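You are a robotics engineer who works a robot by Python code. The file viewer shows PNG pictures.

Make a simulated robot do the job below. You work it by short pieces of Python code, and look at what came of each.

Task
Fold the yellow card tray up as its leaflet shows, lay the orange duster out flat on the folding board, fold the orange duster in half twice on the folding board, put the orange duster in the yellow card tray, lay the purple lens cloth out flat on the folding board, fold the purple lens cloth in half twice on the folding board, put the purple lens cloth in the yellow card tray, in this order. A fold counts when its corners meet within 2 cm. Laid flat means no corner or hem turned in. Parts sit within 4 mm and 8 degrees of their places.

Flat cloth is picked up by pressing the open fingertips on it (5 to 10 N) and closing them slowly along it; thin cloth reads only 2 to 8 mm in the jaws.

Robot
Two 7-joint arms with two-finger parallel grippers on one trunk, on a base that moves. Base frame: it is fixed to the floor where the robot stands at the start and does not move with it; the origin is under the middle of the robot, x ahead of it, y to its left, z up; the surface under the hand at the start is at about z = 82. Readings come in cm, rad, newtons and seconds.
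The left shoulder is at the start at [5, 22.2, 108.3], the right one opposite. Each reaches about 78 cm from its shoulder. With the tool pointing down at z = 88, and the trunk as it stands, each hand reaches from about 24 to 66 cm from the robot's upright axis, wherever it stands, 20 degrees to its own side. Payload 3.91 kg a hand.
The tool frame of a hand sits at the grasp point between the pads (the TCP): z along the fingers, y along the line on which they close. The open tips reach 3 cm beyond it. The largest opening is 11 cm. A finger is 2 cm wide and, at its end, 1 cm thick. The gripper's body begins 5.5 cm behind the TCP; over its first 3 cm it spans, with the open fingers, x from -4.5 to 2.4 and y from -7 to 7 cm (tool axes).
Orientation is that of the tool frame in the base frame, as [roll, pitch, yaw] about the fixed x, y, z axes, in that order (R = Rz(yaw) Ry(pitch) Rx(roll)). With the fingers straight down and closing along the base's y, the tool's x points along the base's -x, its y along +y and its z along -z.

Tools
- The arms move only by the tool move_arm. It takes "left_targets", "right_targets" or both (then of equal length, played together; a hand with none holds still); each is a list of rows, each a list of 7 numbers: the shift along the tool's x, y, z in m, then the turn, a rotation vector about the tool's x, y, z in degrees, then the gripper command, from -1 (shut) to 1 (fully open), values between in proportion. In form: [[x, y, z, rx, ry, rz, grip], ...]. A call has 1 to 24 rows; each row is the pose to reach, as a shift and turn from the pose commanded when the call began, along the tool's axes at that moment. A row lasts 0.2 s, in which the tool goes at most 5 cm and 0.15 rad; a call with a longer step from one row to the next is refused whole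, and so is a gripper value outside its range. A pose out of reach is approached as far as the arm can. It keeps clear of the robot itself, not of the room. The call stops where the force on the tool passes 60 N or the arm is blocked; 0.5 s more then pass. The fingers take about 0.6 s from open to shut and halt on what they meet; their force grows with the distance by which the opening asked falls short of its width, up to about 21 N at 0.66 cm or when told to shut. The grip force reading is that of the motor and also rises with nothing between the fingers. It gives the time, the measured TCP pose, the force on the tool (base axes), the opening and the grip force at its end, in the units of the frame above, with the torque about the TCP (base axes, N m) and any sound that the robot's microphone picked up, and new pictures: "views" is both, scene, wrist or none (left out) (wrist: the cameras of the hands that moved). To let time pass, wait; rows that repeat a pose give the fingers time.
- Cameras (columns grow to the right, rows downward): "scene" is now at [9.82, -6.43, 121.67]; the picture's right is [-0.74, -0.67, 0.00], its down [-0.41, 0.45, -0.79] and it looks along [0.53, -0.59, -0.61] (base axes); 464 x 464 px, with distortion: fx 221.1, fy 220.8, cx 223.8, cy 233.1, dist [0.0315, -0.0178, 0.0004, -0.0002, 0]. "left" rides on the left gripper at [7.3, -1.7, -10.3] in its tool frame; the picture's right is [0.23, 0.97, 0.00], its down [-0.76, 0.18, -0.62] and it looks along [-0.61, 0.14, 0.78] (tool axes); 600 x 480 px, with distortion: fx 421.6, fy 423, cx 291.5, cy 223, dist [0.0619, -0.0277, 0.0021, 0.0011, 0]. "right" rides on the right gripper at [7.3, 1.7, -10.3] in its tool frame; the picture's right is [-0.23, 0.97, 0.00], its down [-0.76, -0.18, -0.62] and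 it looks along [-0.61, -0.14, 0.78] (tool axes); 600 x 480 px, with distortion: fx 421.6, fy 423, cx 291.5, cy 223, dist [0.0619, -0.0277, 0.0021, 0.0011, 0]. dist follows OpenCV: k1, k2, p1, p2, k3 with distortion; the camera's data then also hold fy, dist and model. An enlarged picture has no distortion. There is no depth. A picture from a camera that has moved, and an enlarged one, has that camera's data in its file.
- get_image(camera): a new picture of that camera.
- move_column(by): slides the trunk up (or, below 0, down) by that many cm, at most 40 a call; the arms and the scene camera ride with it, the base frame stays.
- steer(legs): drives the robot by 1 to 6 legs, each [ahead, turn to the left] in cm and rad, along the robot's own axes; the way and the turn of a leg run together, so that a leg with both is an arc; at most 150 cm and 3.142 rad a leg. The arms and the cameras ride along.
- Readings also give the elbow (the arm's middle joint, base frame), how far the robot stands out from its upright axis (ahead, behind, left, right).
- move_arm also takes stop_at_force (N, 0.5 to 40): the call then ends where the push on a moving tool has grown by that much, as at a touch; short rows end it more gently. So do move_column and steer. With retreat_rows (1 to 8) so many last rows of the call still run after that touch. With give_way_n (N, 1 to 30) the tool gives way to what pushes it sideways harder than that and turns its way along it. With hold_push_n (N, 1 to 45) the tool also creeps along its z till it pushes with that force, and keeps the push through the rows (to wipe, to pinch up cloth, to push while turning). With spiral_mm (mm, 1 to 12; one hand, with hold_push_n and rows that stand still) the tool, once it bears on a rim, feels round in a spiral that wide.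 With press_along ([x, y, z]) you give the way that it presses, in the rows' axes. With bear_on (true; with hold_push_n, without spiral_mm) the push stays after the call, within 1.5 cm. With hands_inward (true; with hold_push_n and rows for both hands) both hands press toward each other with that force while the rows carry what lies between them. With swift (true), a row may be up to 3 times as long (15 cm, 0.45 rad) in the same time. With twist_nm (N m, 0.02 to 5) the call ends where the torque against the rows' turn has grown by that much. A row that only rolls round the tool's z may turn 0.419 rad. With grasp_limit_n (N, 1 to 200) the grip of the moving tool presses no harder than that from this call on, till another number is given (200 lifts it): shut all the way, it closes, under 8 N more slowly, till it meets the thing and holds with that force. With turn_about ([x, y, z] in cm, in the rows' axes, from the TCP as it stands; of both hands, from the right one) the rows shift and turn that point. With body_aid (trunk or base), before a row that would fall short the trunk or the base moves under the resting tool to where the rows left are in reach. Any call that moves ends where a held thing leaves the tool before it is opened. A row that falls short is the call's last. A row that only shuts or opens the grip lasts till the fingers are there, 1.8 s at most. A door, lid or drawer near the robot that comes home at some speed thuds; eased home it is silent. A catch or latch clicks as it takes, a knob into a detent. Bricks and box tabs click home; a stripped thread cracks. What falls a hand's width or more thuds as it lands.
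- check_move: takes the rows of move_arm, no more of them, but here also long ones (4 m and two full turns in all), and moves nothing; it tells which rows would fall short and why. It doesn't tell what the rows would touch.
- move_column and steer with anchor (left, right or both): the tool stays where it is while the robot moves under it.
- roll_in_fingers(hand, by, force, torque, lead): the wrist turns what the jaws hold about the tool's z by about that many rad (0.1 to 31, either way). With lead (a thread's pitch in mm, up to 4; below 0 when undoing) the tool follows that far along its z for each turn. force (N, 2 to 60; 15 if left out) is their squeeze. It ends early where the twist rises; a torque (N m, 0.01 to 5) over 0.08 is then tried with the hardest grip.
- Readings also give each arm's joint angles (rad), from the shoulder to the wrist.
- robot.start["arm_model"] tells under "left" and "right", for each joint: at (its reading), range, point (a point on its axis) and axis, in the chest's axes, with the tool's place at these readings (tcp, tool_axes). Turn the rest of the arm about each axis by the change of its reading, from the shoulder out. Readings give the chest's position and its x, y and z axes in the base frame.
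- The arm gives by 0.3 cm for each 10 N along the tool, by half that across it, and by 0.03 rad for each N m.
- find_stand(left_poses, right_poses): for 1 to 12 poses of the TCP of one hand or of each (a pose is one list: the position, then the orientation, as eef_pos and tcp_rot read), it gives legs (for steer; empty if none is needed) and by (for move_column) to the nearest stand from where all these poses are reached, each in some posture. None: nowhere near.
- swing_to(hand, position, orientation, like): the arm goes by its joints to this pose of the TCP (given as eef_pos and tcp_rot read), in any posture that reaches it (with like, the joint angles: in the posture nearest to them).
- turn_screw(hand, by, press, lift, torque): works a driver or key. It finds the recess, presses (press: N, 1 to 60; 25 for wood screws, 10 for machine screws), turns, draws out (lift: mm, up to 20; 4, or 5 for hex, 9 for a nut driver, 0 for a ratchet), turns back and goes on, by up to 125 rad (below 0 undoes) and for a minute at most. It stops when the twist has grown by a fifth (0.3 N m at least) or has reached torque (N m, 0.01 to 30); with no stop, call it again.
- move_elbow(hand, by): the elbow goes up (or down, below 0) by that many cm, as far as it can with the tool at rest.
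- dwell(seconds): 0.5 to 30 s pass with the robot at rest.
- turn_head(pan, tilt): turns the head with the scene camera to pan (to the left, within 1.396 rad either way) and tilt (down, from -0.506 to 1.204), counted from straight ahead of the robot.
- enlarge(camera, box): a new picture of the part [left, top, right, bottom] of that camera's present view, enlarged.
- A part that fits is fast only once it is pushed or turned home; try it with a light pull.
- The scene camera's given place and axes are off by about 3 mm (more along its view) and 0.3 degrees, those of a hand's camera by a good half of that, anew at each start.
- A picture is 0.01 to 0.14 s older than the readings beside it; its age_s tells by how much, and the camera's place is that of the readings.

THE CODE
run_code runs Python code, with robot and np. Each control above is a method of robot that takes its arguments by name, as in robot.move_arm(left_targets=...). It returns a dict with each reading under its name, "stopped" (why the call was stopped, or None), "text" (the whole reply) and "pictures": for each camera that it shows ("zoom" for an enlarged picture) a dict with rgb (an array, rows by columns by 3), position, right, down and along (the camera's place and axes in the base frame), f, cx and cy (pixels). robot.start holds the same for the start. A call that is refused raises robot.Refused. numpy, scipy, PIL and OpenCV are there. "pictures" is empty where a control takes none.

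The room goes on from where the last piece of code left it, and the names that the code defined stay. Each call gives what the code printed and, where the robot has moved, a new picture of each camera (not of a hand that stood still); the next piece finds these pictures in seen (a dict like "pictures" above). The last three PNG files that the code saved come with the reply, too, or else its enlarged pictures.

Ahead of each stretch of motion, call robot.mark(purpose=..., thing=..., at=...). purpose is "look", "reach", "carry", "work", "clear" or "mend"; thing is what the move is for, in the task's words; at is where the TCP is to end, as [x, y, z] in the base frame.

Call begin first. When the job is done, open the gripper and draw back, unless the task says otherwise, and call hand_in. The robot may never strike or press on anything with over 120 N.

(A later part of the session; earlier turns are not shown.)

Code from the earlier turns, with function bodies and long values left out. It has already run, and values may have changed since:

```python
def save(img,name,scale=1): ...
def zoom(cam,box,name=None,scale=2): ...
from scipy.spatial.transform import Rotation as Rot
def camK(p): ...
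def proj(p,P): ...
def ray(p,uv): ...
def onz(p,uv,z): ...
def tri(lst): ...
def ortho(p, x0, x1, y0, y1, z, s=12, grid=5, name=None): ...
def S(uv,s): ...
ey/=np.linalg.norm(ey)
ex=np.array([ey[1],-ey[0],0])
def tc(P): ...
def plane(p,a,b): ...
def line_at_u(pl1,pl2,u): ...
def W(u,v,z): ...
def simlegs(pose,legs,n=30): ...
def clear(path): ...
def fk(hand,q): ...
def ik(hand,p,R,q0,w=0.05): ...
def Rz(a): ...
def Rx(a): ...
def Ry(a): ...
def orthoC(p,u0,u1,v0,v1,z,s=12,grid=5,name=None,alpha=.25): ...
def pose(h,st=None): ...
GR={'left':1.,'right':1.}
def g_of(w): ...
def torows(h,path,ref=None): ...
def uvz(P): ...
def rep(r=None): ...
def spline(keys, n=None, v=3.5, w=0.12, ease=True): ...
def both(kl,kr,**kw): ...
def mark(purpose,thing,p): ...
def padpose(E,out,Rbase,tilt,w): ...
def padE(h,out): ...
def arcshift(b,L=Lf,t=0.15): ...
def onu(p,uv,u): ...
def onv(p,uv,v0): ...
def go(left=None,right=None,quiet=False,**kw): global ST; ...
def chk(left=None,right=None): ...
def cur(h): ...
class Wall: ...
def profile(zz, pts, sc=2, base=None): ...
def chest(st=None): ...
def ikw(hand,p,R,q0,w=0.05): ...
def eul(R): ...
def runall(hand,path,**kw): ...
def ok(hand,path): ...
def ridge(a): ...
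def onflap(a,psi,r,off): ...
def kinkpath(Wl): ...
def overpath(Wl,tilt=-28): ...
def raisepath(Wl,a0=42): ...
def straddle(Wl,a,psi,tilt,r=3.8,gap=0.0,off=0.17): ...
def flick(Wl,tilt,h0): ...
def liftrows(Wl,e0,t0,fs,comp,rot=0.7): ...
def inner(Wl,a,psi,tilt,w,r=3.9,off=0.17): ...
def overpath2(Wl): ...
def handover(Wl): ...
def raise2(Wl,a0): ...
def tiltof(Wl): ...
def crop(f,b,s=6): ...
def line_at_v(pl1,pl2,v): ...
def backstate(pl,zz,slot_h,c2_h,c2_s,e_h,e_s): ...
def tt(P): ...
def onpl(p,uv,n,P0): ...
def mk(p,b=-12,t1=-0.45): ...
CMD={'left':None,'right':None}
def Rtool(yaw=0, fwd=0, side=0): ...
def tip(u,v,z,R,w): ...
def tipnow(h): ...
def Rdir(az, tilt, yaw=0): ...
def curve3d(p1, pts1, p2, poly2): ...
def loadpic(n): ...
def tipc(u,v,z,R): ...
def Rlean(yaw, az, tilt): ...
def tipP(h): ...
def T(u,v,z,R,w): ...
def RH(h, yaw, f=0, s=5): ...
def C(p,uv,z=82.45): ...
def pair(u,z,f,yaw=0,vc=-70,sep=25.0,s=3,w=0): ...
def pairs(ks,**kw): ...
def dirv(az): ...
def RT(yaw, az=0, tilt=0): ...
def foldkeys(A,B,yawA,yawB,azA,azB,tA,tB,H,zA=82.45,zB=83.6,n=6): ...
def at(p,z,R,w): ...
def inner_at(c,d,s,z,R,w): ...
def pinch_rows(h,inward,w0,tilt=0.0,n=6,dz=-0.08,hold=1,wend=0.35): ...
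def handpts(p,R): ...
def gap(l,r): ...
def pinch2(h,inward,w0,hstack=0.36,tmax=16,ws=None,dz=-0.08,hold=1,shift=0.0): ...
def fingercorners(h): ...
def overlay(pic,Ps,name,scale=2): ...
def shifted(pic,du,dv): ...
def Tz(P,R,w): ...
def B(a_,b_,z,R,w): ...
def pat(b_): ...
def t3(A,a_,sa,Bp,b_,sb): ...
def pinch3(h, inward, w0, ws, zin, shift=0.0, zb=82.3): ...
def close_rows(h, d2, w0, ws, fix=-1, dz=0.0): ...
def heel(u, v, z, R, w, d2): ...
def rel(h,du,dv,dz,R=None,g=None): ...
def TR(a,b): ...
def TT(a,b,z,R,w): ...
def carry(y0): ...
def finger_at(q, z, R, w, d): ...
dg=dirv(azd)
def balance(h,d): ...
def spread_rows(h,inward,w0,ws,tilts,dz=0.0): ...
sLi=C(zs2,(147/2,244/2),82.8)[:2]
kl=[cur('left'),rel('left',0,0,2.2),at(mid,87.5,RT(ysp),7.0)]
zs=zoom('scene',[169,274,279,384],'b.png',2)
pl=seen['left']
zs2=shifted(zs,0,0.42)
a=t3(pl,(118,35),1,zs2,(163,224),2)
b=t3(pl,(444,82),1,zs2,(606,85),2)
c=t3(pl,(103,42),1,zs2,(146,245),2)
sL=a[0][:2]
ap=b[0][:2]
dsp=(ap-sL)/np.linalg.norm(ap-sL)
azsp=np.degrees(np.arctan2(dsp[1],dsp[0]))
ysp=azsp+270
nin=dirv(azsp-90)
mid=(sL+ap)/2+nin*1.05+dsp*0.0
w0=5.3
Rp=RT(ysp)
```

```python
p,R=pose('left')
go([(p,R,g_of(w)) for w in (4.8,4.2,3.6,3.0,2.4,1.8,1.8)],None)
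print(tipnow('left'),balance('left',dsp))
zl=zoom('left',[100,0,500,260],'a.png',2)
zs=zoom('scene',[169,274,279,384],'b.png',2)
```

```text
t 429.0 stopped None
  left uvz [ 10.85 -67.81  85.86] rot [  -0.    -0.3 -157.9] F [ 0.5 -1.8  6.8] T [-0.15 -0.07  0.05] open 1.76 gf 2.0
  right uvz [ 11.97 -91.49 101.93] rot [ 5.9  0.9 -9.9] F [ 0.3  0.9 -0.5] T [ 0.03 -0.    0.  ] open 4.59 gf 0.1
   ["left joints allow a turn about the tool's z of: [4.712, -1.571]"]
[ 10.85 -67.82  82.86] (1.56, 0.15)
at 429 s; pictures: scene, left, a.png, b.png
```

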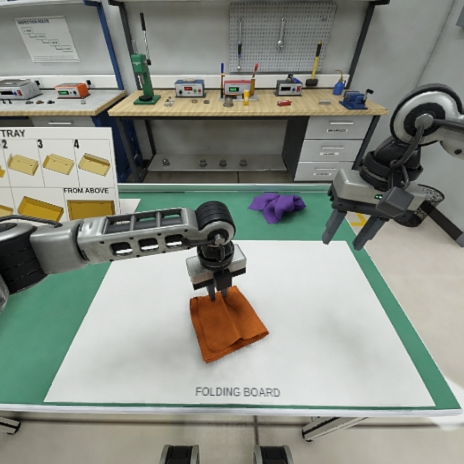

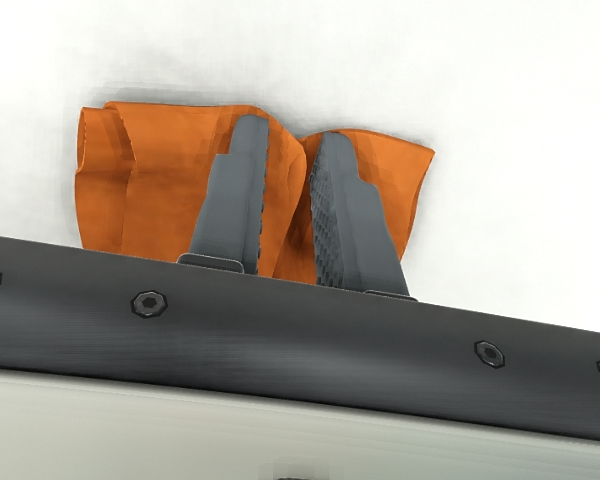

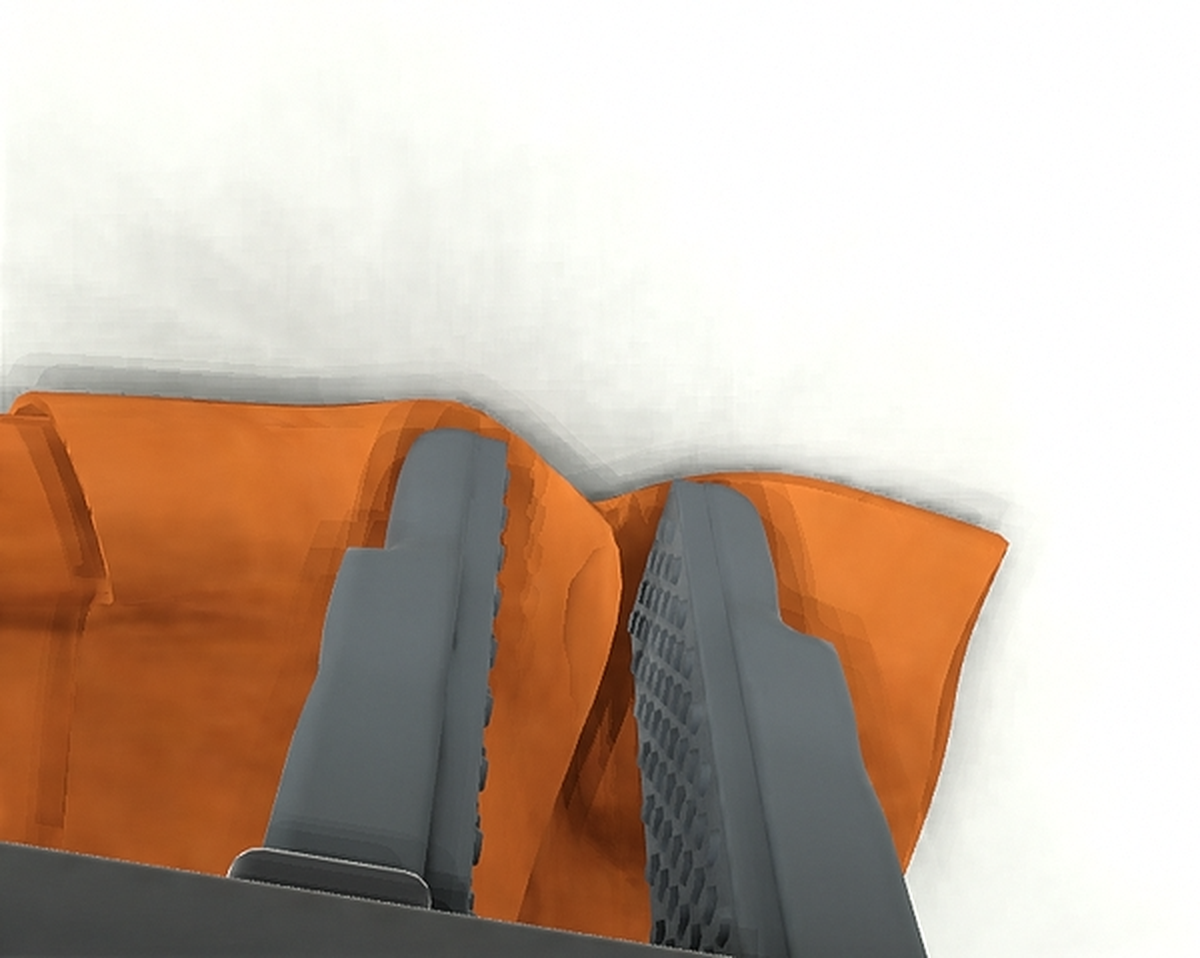

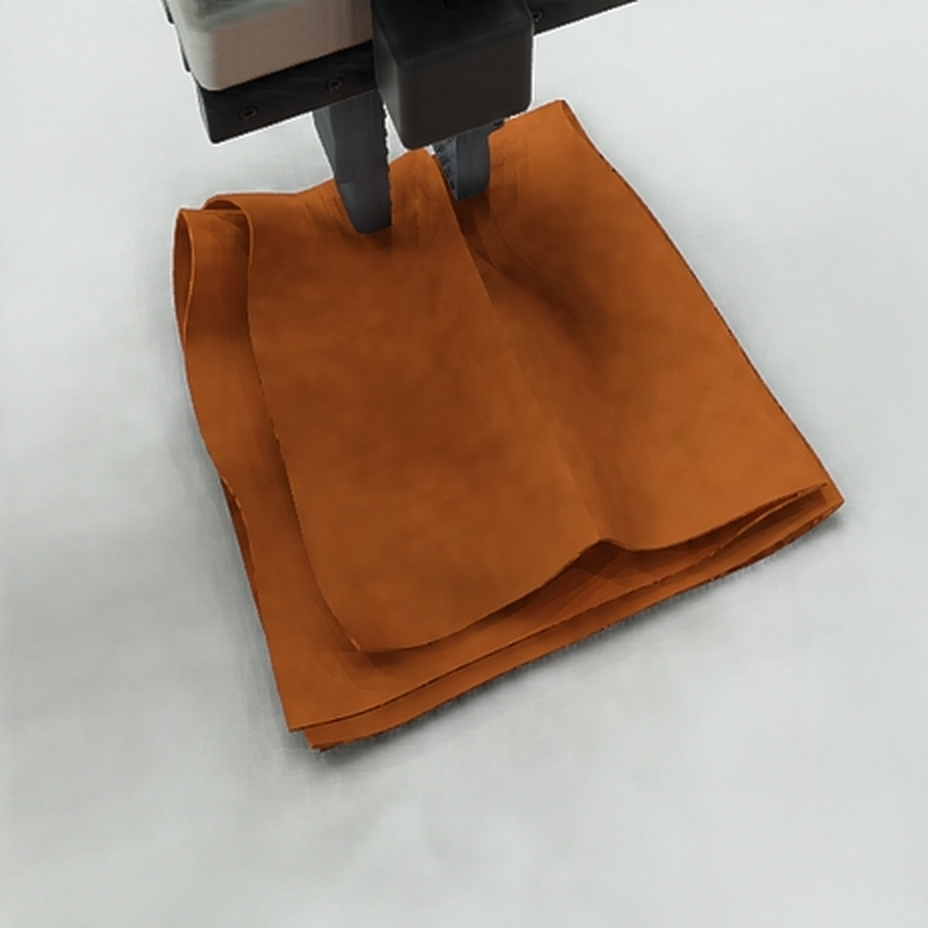

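```python
ps=shifted(seen['scene'],0,0.42)
zb=shifted(zoom('scene',[20,370,120,430],'a.png',2),0,0.42)
up=T(8,-62,95,RT(200),4)
for (v,az,tl,yw) in [(-48,0,45,270),(-48,0,45,90),(-48,0,30,270),(-48,0,30,90),(-40,-45,45,225),(-40,-45,45,45),(-40,-45,30,225),(-40,-20,35,250),(-40,-20,35,70)]:
    mids=[T(0,-45,97,RT((200+yw)/2,az,tl/3),4)]
    ks=[up]+mids+[T(-12,v,90,RT(yw,az,tl),4),T(-13,v,82,RT(yw,az,tl),4),T(-11,v,83,RT(yw,az,tl),4)]
    a={'left_targets':torows('left',ks,None)}
    r=robot.check_move(**a); print(v,az,tl,yw,r['text'][:230])
```

```text
-48 0 45 270 left hand would fall short: row 2, 3, 4, 5 (row 2: joint 4 at its end (1 is at the shoulder); short by 4.6 cm and 0.157 rad; the last pose is in reach with the trunk moved by 5.0 cm; with body_aid the robot looks for a place from 
-48 0 45 90 left hand would fall short: row 2, 3, 4, 5 (row 2: joint 4 at its end (1 is at the shoulder); short by 4.5 cm and 0.227 rad; the last pose is in reach with the trunk moved by -40.0 cm; with body_aid the robot looks for a place fro
-48 0 30 270 left hand would fall short: row 2, 3, 4, 5 (row 2: joint 4 at its end (1 is at the shoulder); short by 2.0 cm and 0.07 rad; the last pose is in reach with the trunk moved by -40.0 cm; with body_aid the robot looks for a place from
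-48 0 30 90 left hand would fall short: row 2, 3, 4, 5 (row 2: joint 4 at its end (1 is at the shoulder); short by 1.9 cm and 0.087 rad; the last pose is in reach with the trunk moved by -40.0 cm; with body_aid the robot looks for a place fro
-40 -45 45 225 left hand would fall short: row 2, 3, 4, 5 (row 2: joint 4 at its end (1 is at the shoulder); short by 1.3 cm and 0.017 rad; another posture of the arm reaches the last pose; with body_aid the robot looks for a place from which th
-40 -45 45 45 left hand would fall short: row 2, 3, 4, 5 (row 2: joint 4 at its end (1 is at the shoulder); short by 2.0 cm and 0.14 rad; another posture of the arm reaches the last pose; with body_aid the robot looks for a place from which the
-40 -45 30 225 left hand would fall short: row 3, 4, 5 (row 3: joint 4 at its end (1 is at the shoulder); short by 15.3 cm and 0.401 rad; the last pose is in reach with the trunk moved by 5.0 cm; with body_aid the robot looks for a place from wh
-40 -20 35 250 left hand would fall short: row 2, 3, 4, 5 (row 2: joint 4 at its end (1 is at the shoulder); short by 2.5 cm and 0.07 rad; the last pose is in reach with the trunk moved by 5.0 cm; with body_aid the robot looks for a place from w
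-40 -20 35 70 left hand would fall short: row 2, 3, 4, 5 (row 2: joint 4 at its end (1 is at the shoulder); short by 2.8 cm and 0.157 rad; the last pose is in reach with the trunk moved by 5.0 cm; with body_aid the robot looks for a place from
at 429 s; pictures: scene, a.png
```

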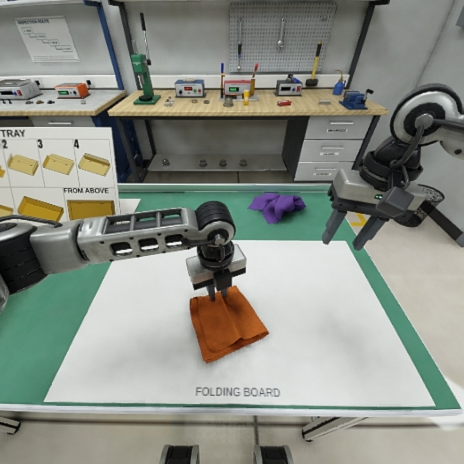

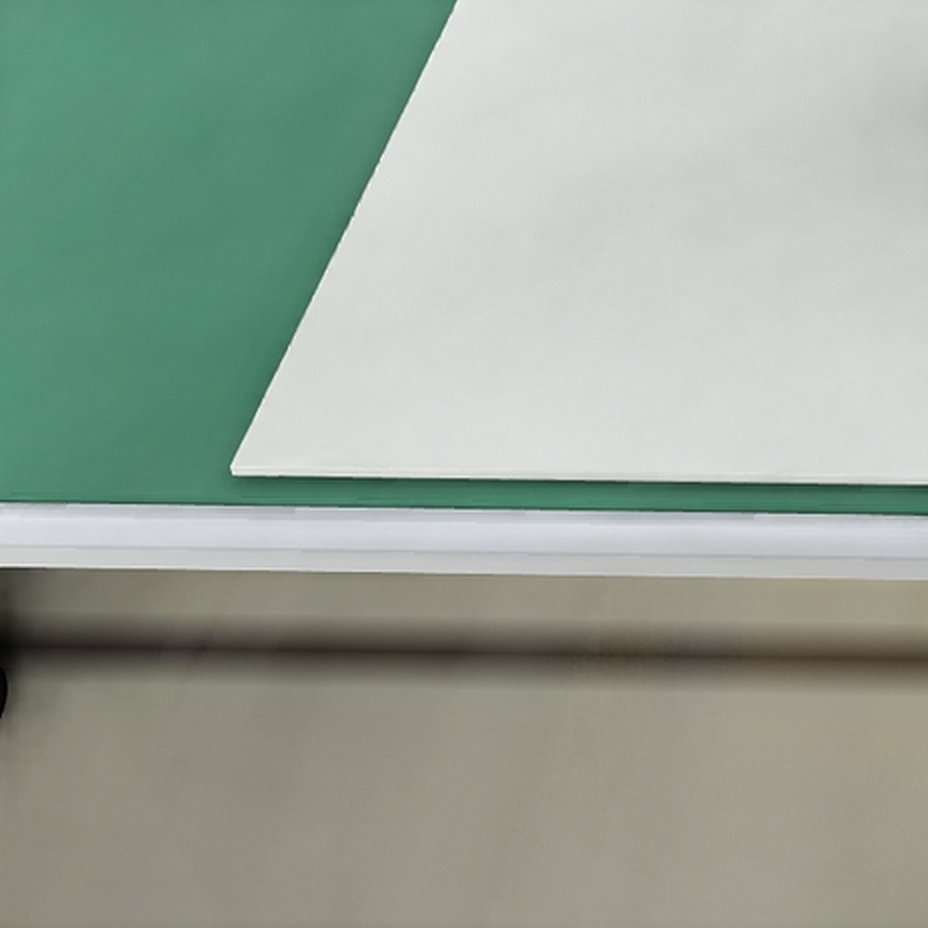

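```python
for q in [(232,470),(232,505),(232,550),(232,570)]: print(C(zb,(q[0]/2,q[1]/2),82.3 if q[1]<480 else 82.0).round(1))
p,R=pose('left'); d3=dsp[0]*ex+dsp[1]*ey; d3[2]=0
ax=np.cross(np.array([0,0,-1.]),d3); R2=Rot.from_rotvec(ax*np.radians(0.5)).as_matrix()@R
p2=p+3*R[:,2]-3*R2[:,2]+np.array([0,0,-0.03])
mark('mend','orange duster',p)
go([(p2,R2,g_of(w)) for w in (2.4,3.1,3.8,4.5,5.2,5.8,5.8)],None)
print(tipnow('left'),balance('left',dsp))
zl=zoom('left',[40,0,540,260],'a.png',2)
zs=zoom('scene',[169,274,279,384],'b.png',2)
```

```text
[ -9.  -39.2  82.3]
[ -9.4 -39.3  82. ]
[-10.1 -39.6  82. ]
[-10.4 -39.8  82. ]
t 431.0 stopped None
  left uvz [ 10.82 -67.84  85.83] rot [   0.    -1.4 -157.8] F [ 0.4 -0.2  6.8] T [ 0.04  0.01 -0.02] open 5.69 gf 0.0
  right uvz [ 11.96 -91.49 101.94] rot [ 5.9  0.9 -9.9] F [ 0.7  0.5 -0.3] T [-0.03  0.04  0.01] open 4.59 gf 0.0
   ["left joints allow a turn about the tool's z of: [4.712, -1.571]"]
[ 10.84 -67.89  82.83] (-0.73, -0.01)
at 431 s; pictures: scene, left, a.png, b.png
```

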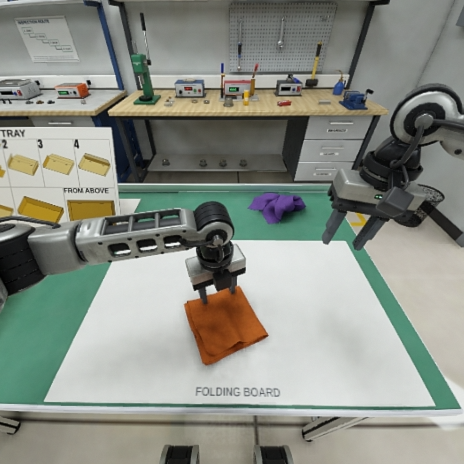

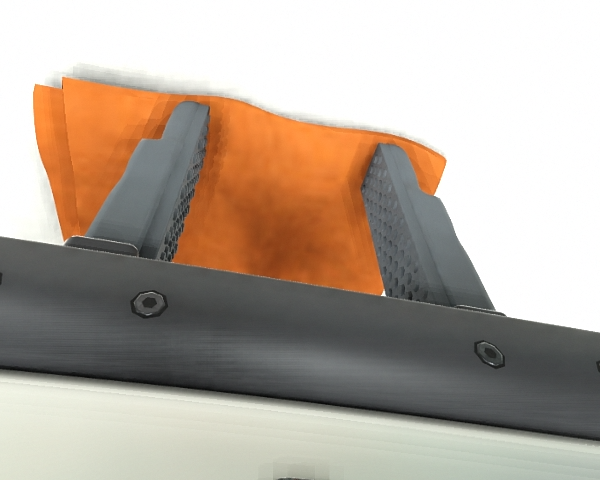

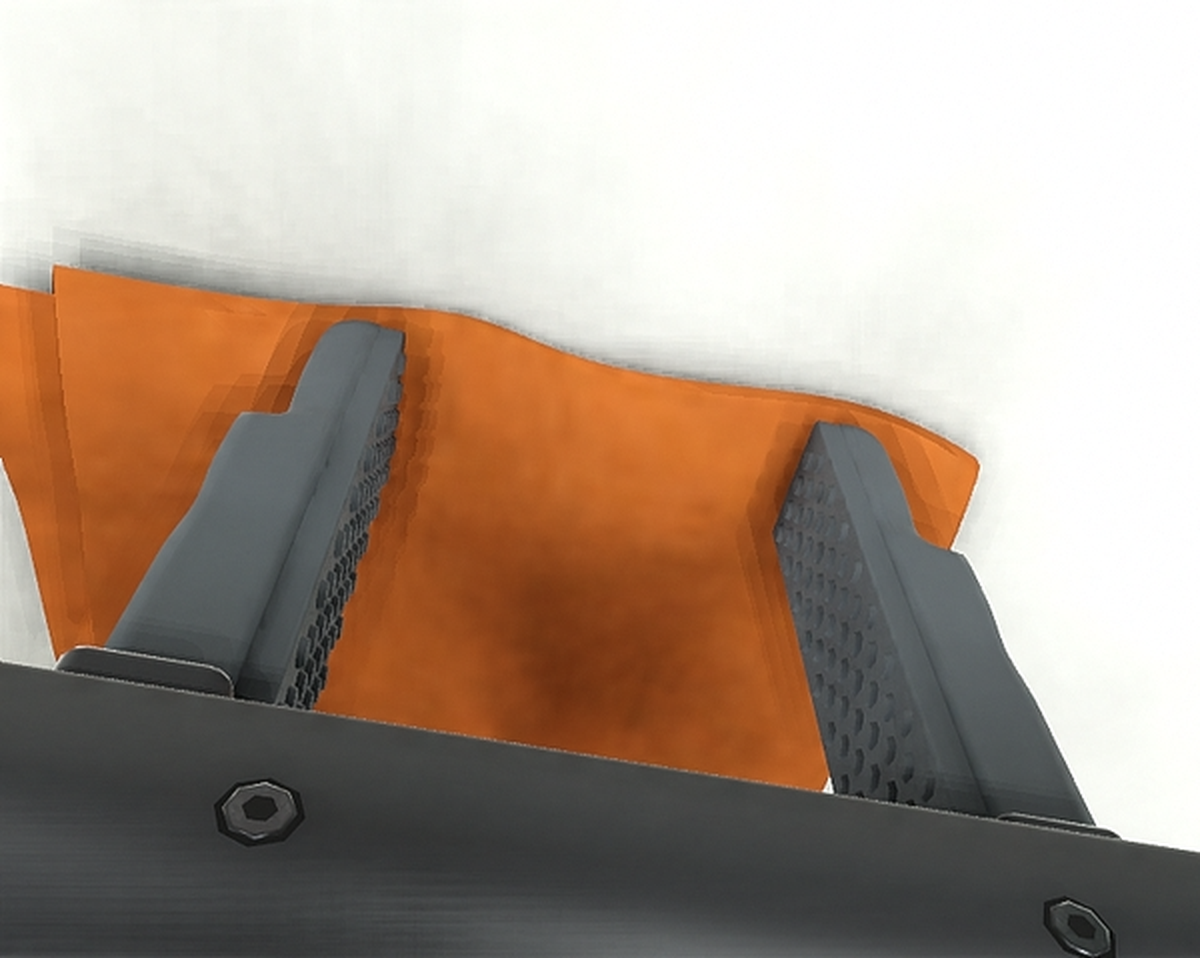

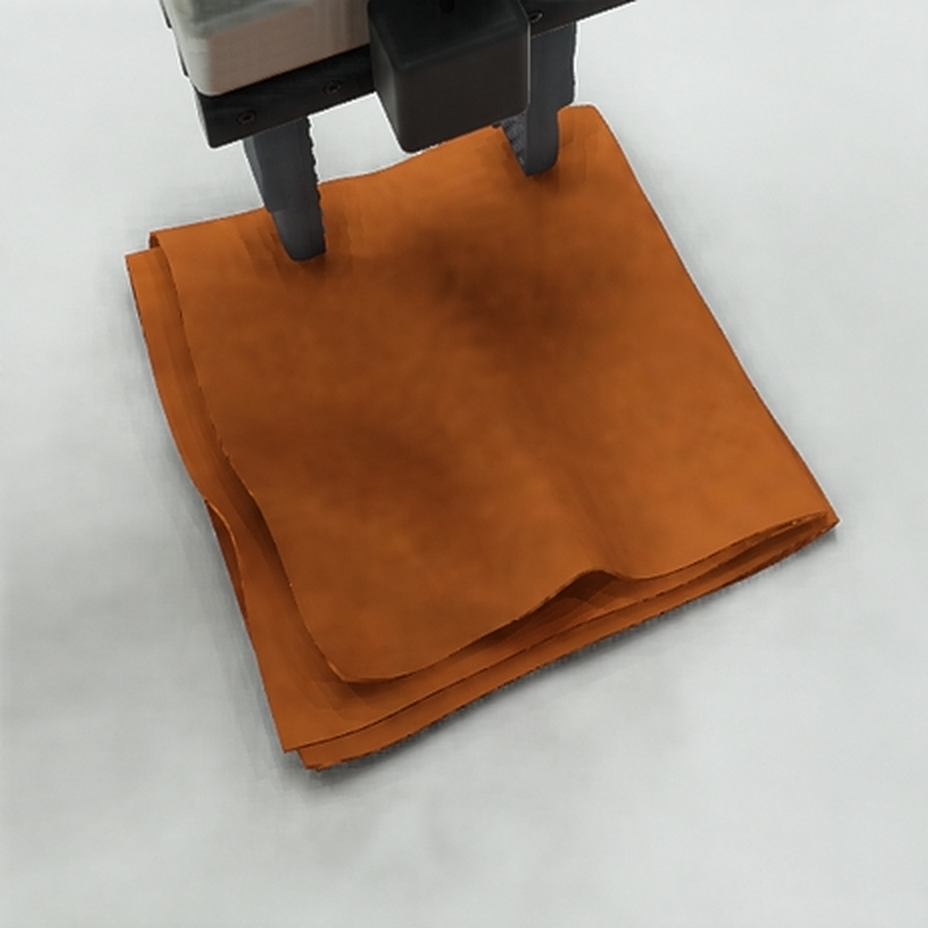

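```python
kl=[cur('left'),rel('left',0,0,2.5),T(15.5,-68.6,89,RT(246),6.5)]
r=chk(kl[1:],None)
mark('reach','orange duster',W(1.5,-68.6,92))
go(spline(kl,v=3.0),None,quiet=True)
ST=robot.steer(legs=[[-14,0]]); CMD['left']=None; CMD['right']=None
rep(); print(ST['robot x, y, heading'] if 'robot x, y, heading' in ST else [k for k in ST])
```

```text
every row is in reach
t 435.0 stopped None
  left uvz [  1.76 -68.69  91.68] rot [  -0.3   -0.2 -114.1] F [ 0.5 -0.4  0.1] T [ 0.01 -0.03  0.02] open 6.6 gf 0.1
  right uvz [ -1.82 -91.54 101.89] rot [  5.8   0.9 -10. ] F [ 0.2  0.5 -0.2] T [0.01 0.01 0.02] open 4.59 gf 0.0
[-15.08, -85.35, -0.229]
at 435 s; pictures: scene, right, left
```

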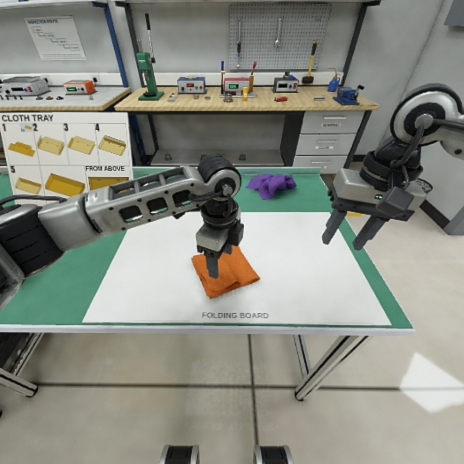

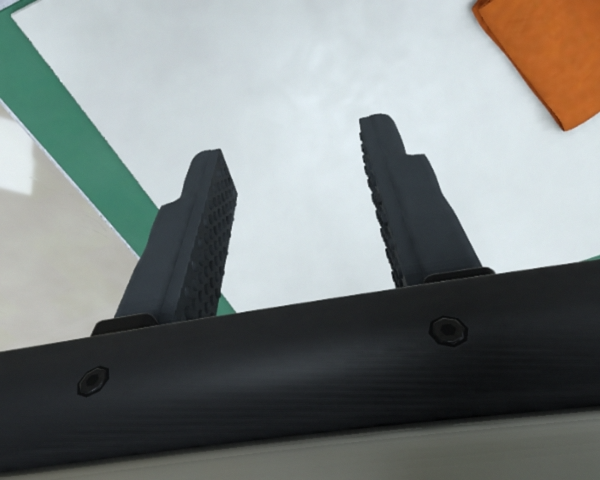

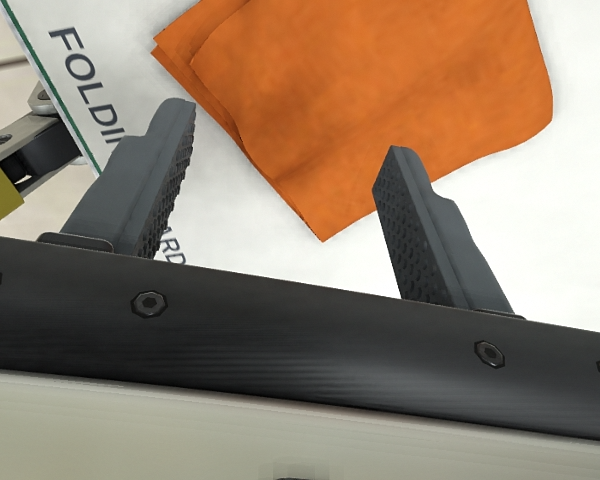

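```python
pl=seen['left']
zl=zoom('left',[130,5,250,101],'a.png',2)
zs=shifted(zoom('scene',[195,270,235,310],'b.png',2),0,0.42)
ze=shifted(zoom('scene',[195,305,235,345],'c.png',2),0,0.42)
```

```text
at 435 s; pictures: a.png, b.png, c.png
```

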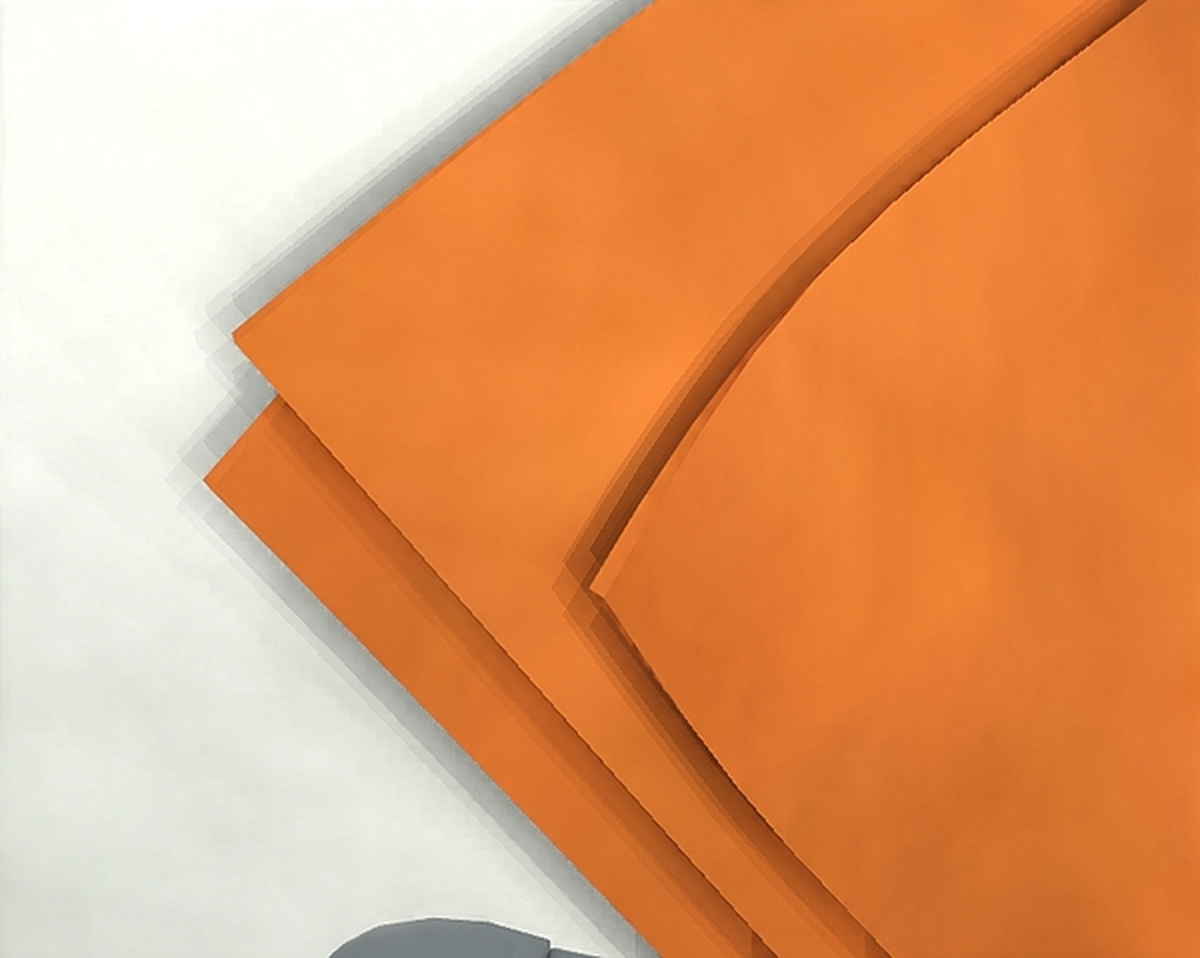

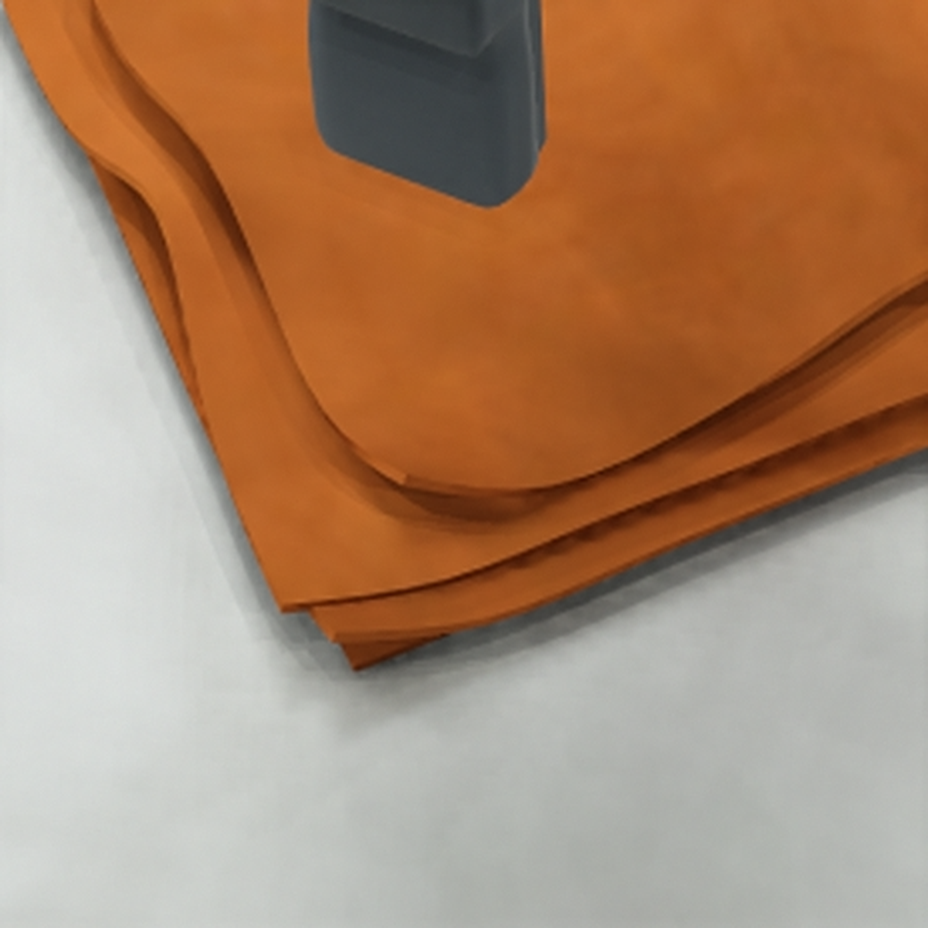

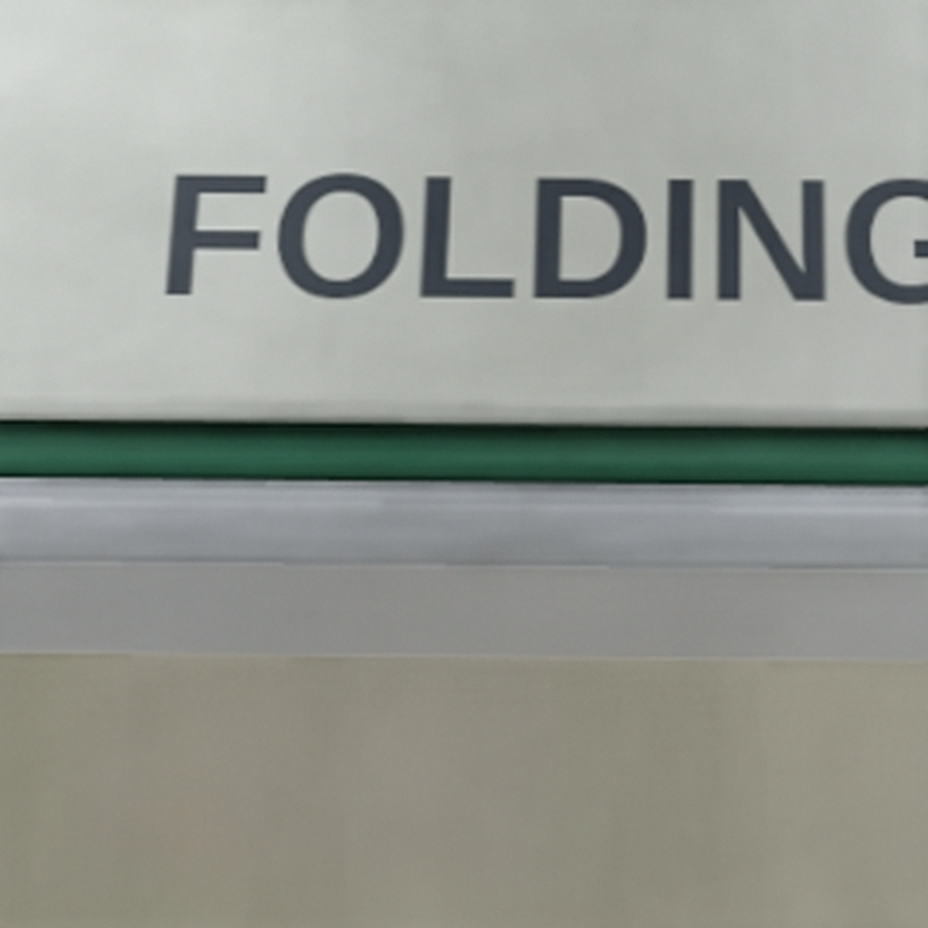

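```python
print('L1',t3(zl,(590,590),2,zs,(404,483),2))
print('L2',t3(zl,(233,333),2,zs,(283,610),2))
print('L3',t3(zl,(204,480),2,zs,(335,640),2), 'L4',C(zs,(356/2,670/2),82.45))
print('board edge',C(ze,(232,405/2),82.3),C(ze,(232,424/2),82.0),'mat edge',C(ze,(232,481/2),82.0),'rim',[C(ze,(232,565/2),z).round(2) for z in (82,81,80.5)])
print('left cam: board edge',C(pl,(60,88),82.3),'mat',C(pl,(56,90),82.0),'rim',C(pl,(50,95),82.0))
print('apex',C(pl,(552,112),83.0),'end',C(pl,(323,241),83.2))
```

```text
L1 (array([ -2.4 , -66.65,  83.67]), 0.19)
L2 (array([ -3.61, -65.46,  83.32]), 0.2)
L3 (array([ -3.95, -66.  ,  83.33]), 0.2) L4 [ -3.69 -66.35  82.45]
board edge [ -9.18 -67.61  82.3 ] [ -9.22 -67.6   82.  ] mat edge [ -9.76 -67.62  82.  ] rim [array([-10.53, -67.64,  82.  ]), array([-10.1, -67.6,  81. ]), array([ -9.88, -67.58,  80.5 ])]
left cam: board edge [ -9.16 -66.79  82.3 ] mat [ -9.59 -66.93  82.  ] rim [-10.  -67.1  82. ]
apex [ 13.28 -72.02  83.  ] end [  1.68 -77.79  83.2 ]
at 435 s; pictures: none, as the robot has not moved
```

```python
azd=-24.; dg=dirv(azd); yaw0=azd+270; w0=5.6
tip1=np.array([-2.45,-66.6]); Pc=tip1+dg*(2.0+w0/2)
Rp=RT(yaw0,azd+180,1.6)
kl=[cur('left'),at(Pc+dg*0.7,85.3,Rp,w0),at(Pc+dg*0.3,83.9,Rp,w0),at(Pc,83.1,Rp,w0)]
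mark('mend','orange duster',kl[-1][0])
go(spline(kl,v=1.8),None,quiet=True)
go([cur('left')]*3,None,hold_push_n=8)
print(tipnow('left'),balance('left',dg))
zl=zoom('left',[60,0,420,288],'a.png',2)
```

```text
t 437.7 stopped None
  left uvz [  2.   -68.58  85.72] rot [  -0.9    1.3 -114.2] F [-1.7  1.1  8.6] T [ 0.01  0.08 -0.01] open 5.58 gf 0.1
  right uvz [ -1.84 -91.41 101.9 ] rot [ 5.8  0.9 -9.9] F [-0.3  0.2  0.8] T [-0.    0.01  0.01] open 4.59 gf 0.1
   ["left joints allow a turn about the tool's z of: [5.236, -0.698]"]
[  1.94 -68.55  82.72] (-0.25, -0.41)
at 438 s; pictures: scene, left, a.png
```

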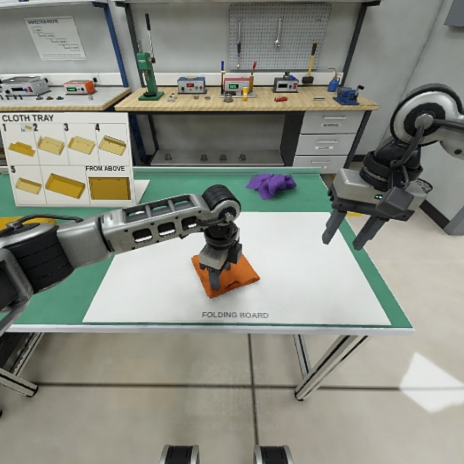

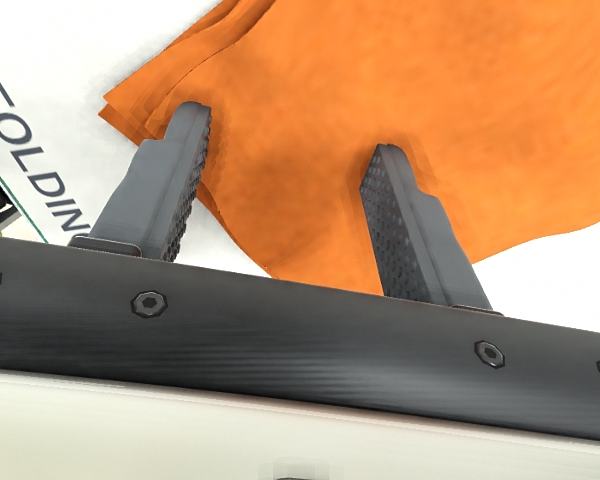

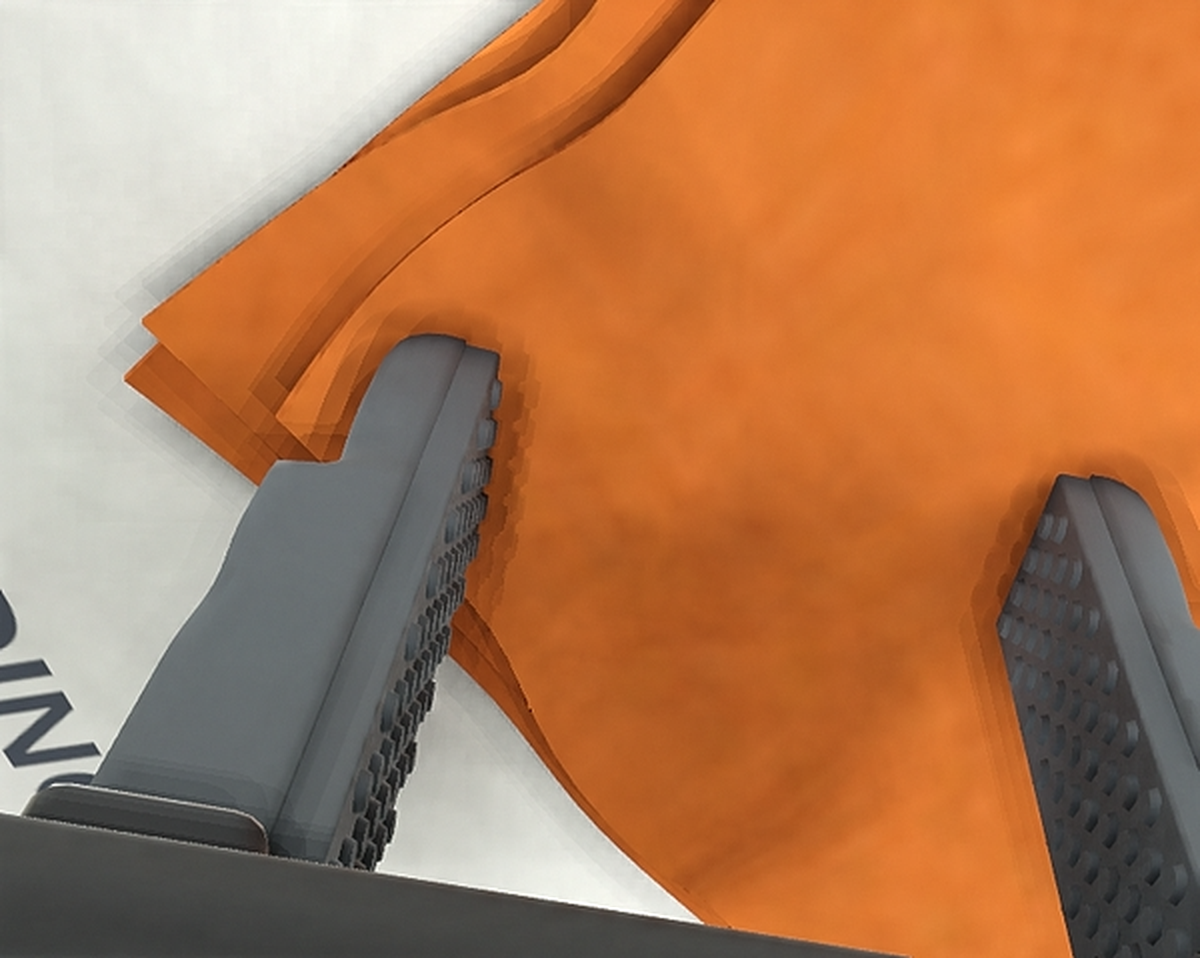

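```python
go(spread_rows('left',dg,5.58,[5.6,6.1,6.7,7.3,7.3],[-0.45,-0.4,-0.3,-0.15,-0.15],dz=-0.0),None)
print(tipnow('left'),balance('left',dg))
zl=zoom('left',[60,0,420,288],'a.png',2)
zs=shifted(zoom('scene',[180,235,270,325],'b.png',2),0,0.42)
```

```text
t 439.0 stopped None
  left uvz [  1.36 -68.35  85.81] rot [  -0.9    1.1 -114.1] F [ 2.  -1.2  8.3] T [-0.1  -0.13 -0.01] open 7.27 gf 0.0
  right uvz [ -1.81 -91.43 101.86] rot [  5.9   0.9 -10. ] F [-0.2  0.3  0.1] T [-0.03  0.   -0.03] open 4.59 gf 0.0
   ["left joints allow a turn about the tool's z of: [5.236, -0.698]"]
[  1.3  -68.34  82.81] (1.07, -0.43)
at 439 s; pictures: scene, left, a.png, b.png
```

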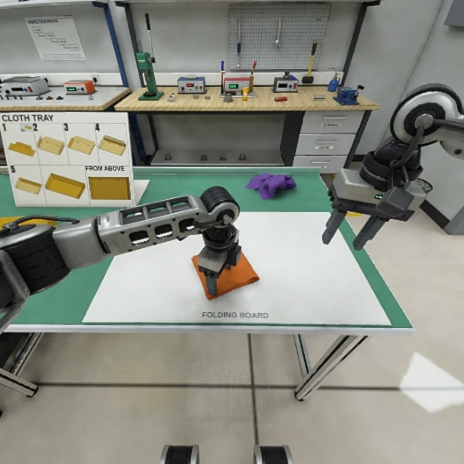

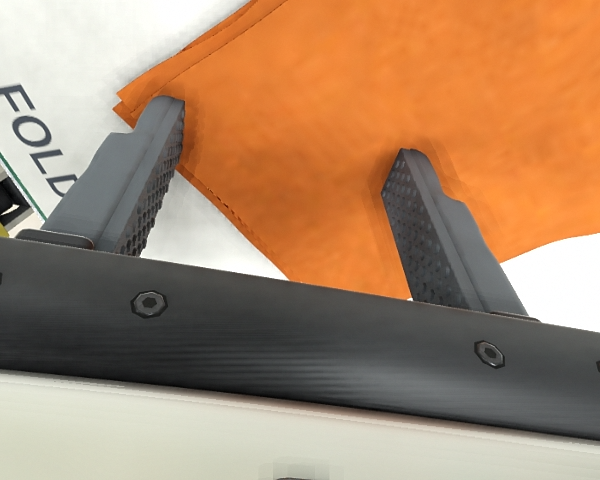

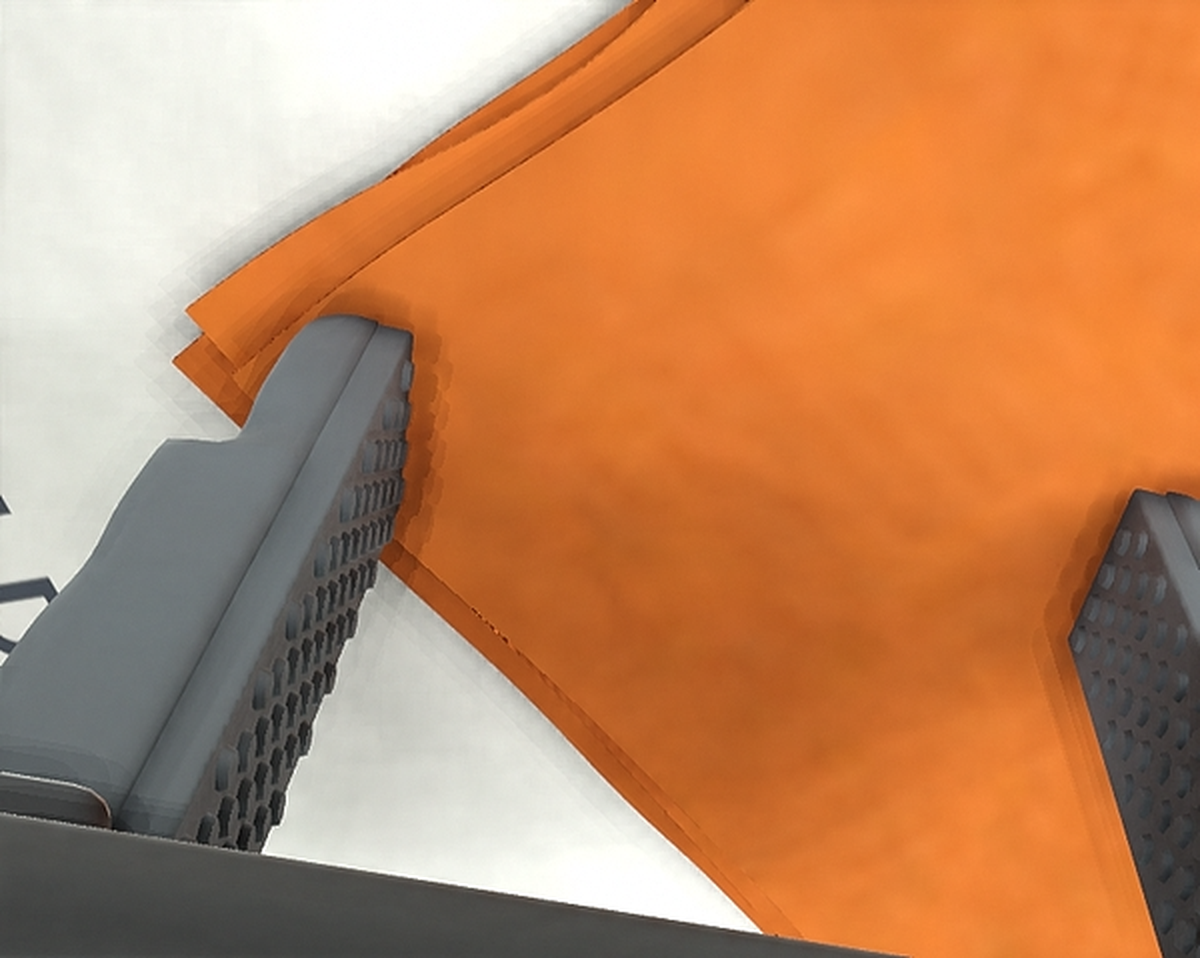

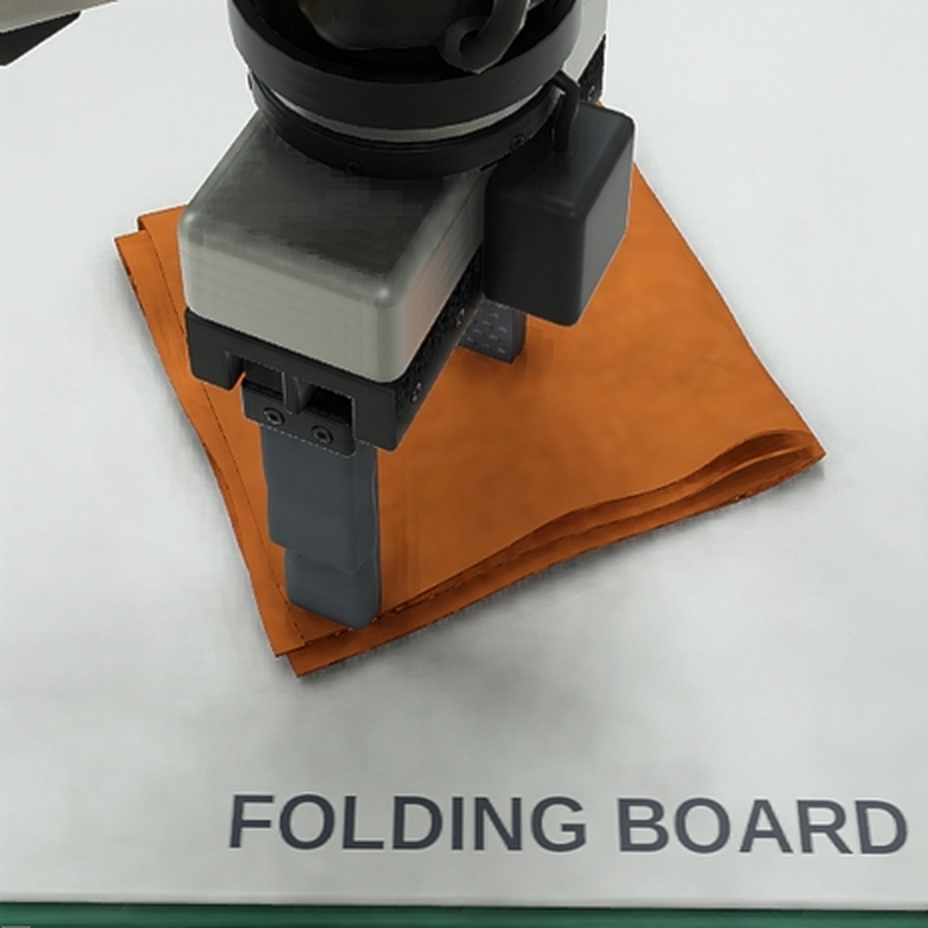

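```python
tl_=C(zl,(174/2,361/2),82.8)[:2]; tp=tipnow('left'); print(tl_,tp)
off=tl_-tp[:2]; dth=15.0
c_,s_=np.cos(np.radians(dth)),np.sin(np.radians(dth)); off2=np.array([c_*off[0]-s_*off[1],s_*off[0]+c_*off[1]])
tgt=np.array([-12.6-off2[0],-66.5]); print(tgt, tgt+off2)
p,R=pose('left'); R2=Rz(dth)@R
pe=W(tgt[0],tgt[1],tp[2])-3*R2[:,2]
rows=spline([(p,R,GR['left']),(pe+np.array([0,0,0.08]),R2,GR['left'])],v=1.5)
r=chk(rows,None)
mark('carry','orange duster',pe)
go(rows,None)
print(tipnow('left'),balance('left',dirv(-9)))
zl=zoom('left',[60,0,420,288],'a.png',2)
zs=shifted(zoom('scene',[175,270,265,360],'b.png',2),0,0.42)
```

```text
[ -4.18 -65.65] [  1.3  -68.34  82.81]
[ -6.61050324 -66.5       ] [-12.6        -65.31998789]
every row is in reach
t 441.1 stopped None
  left uvz [ -6.52 -66.53  85.69] rot [ -0.8   0.5 -99. ] F [ 1.1 -0.8  5.7] T [-0.06 -0.24 -0.05] open 7.29 gf 0.3
  right uvz [ -1.81 -91.45 101.87] rot [  5.9   0.9 -10. ] F [-1.2  0.4 -0.2] T [ 0.04 -0.02 -0.04] open 4.59 gf 0.1
   ["left joints allow a turn about the tool's z of: [5.934, -0.349]"]
[ -6.56 -66.53  82.69] (3.67, -0.03)
at 441 s; pictures: scene, left, a.png, b.png
```

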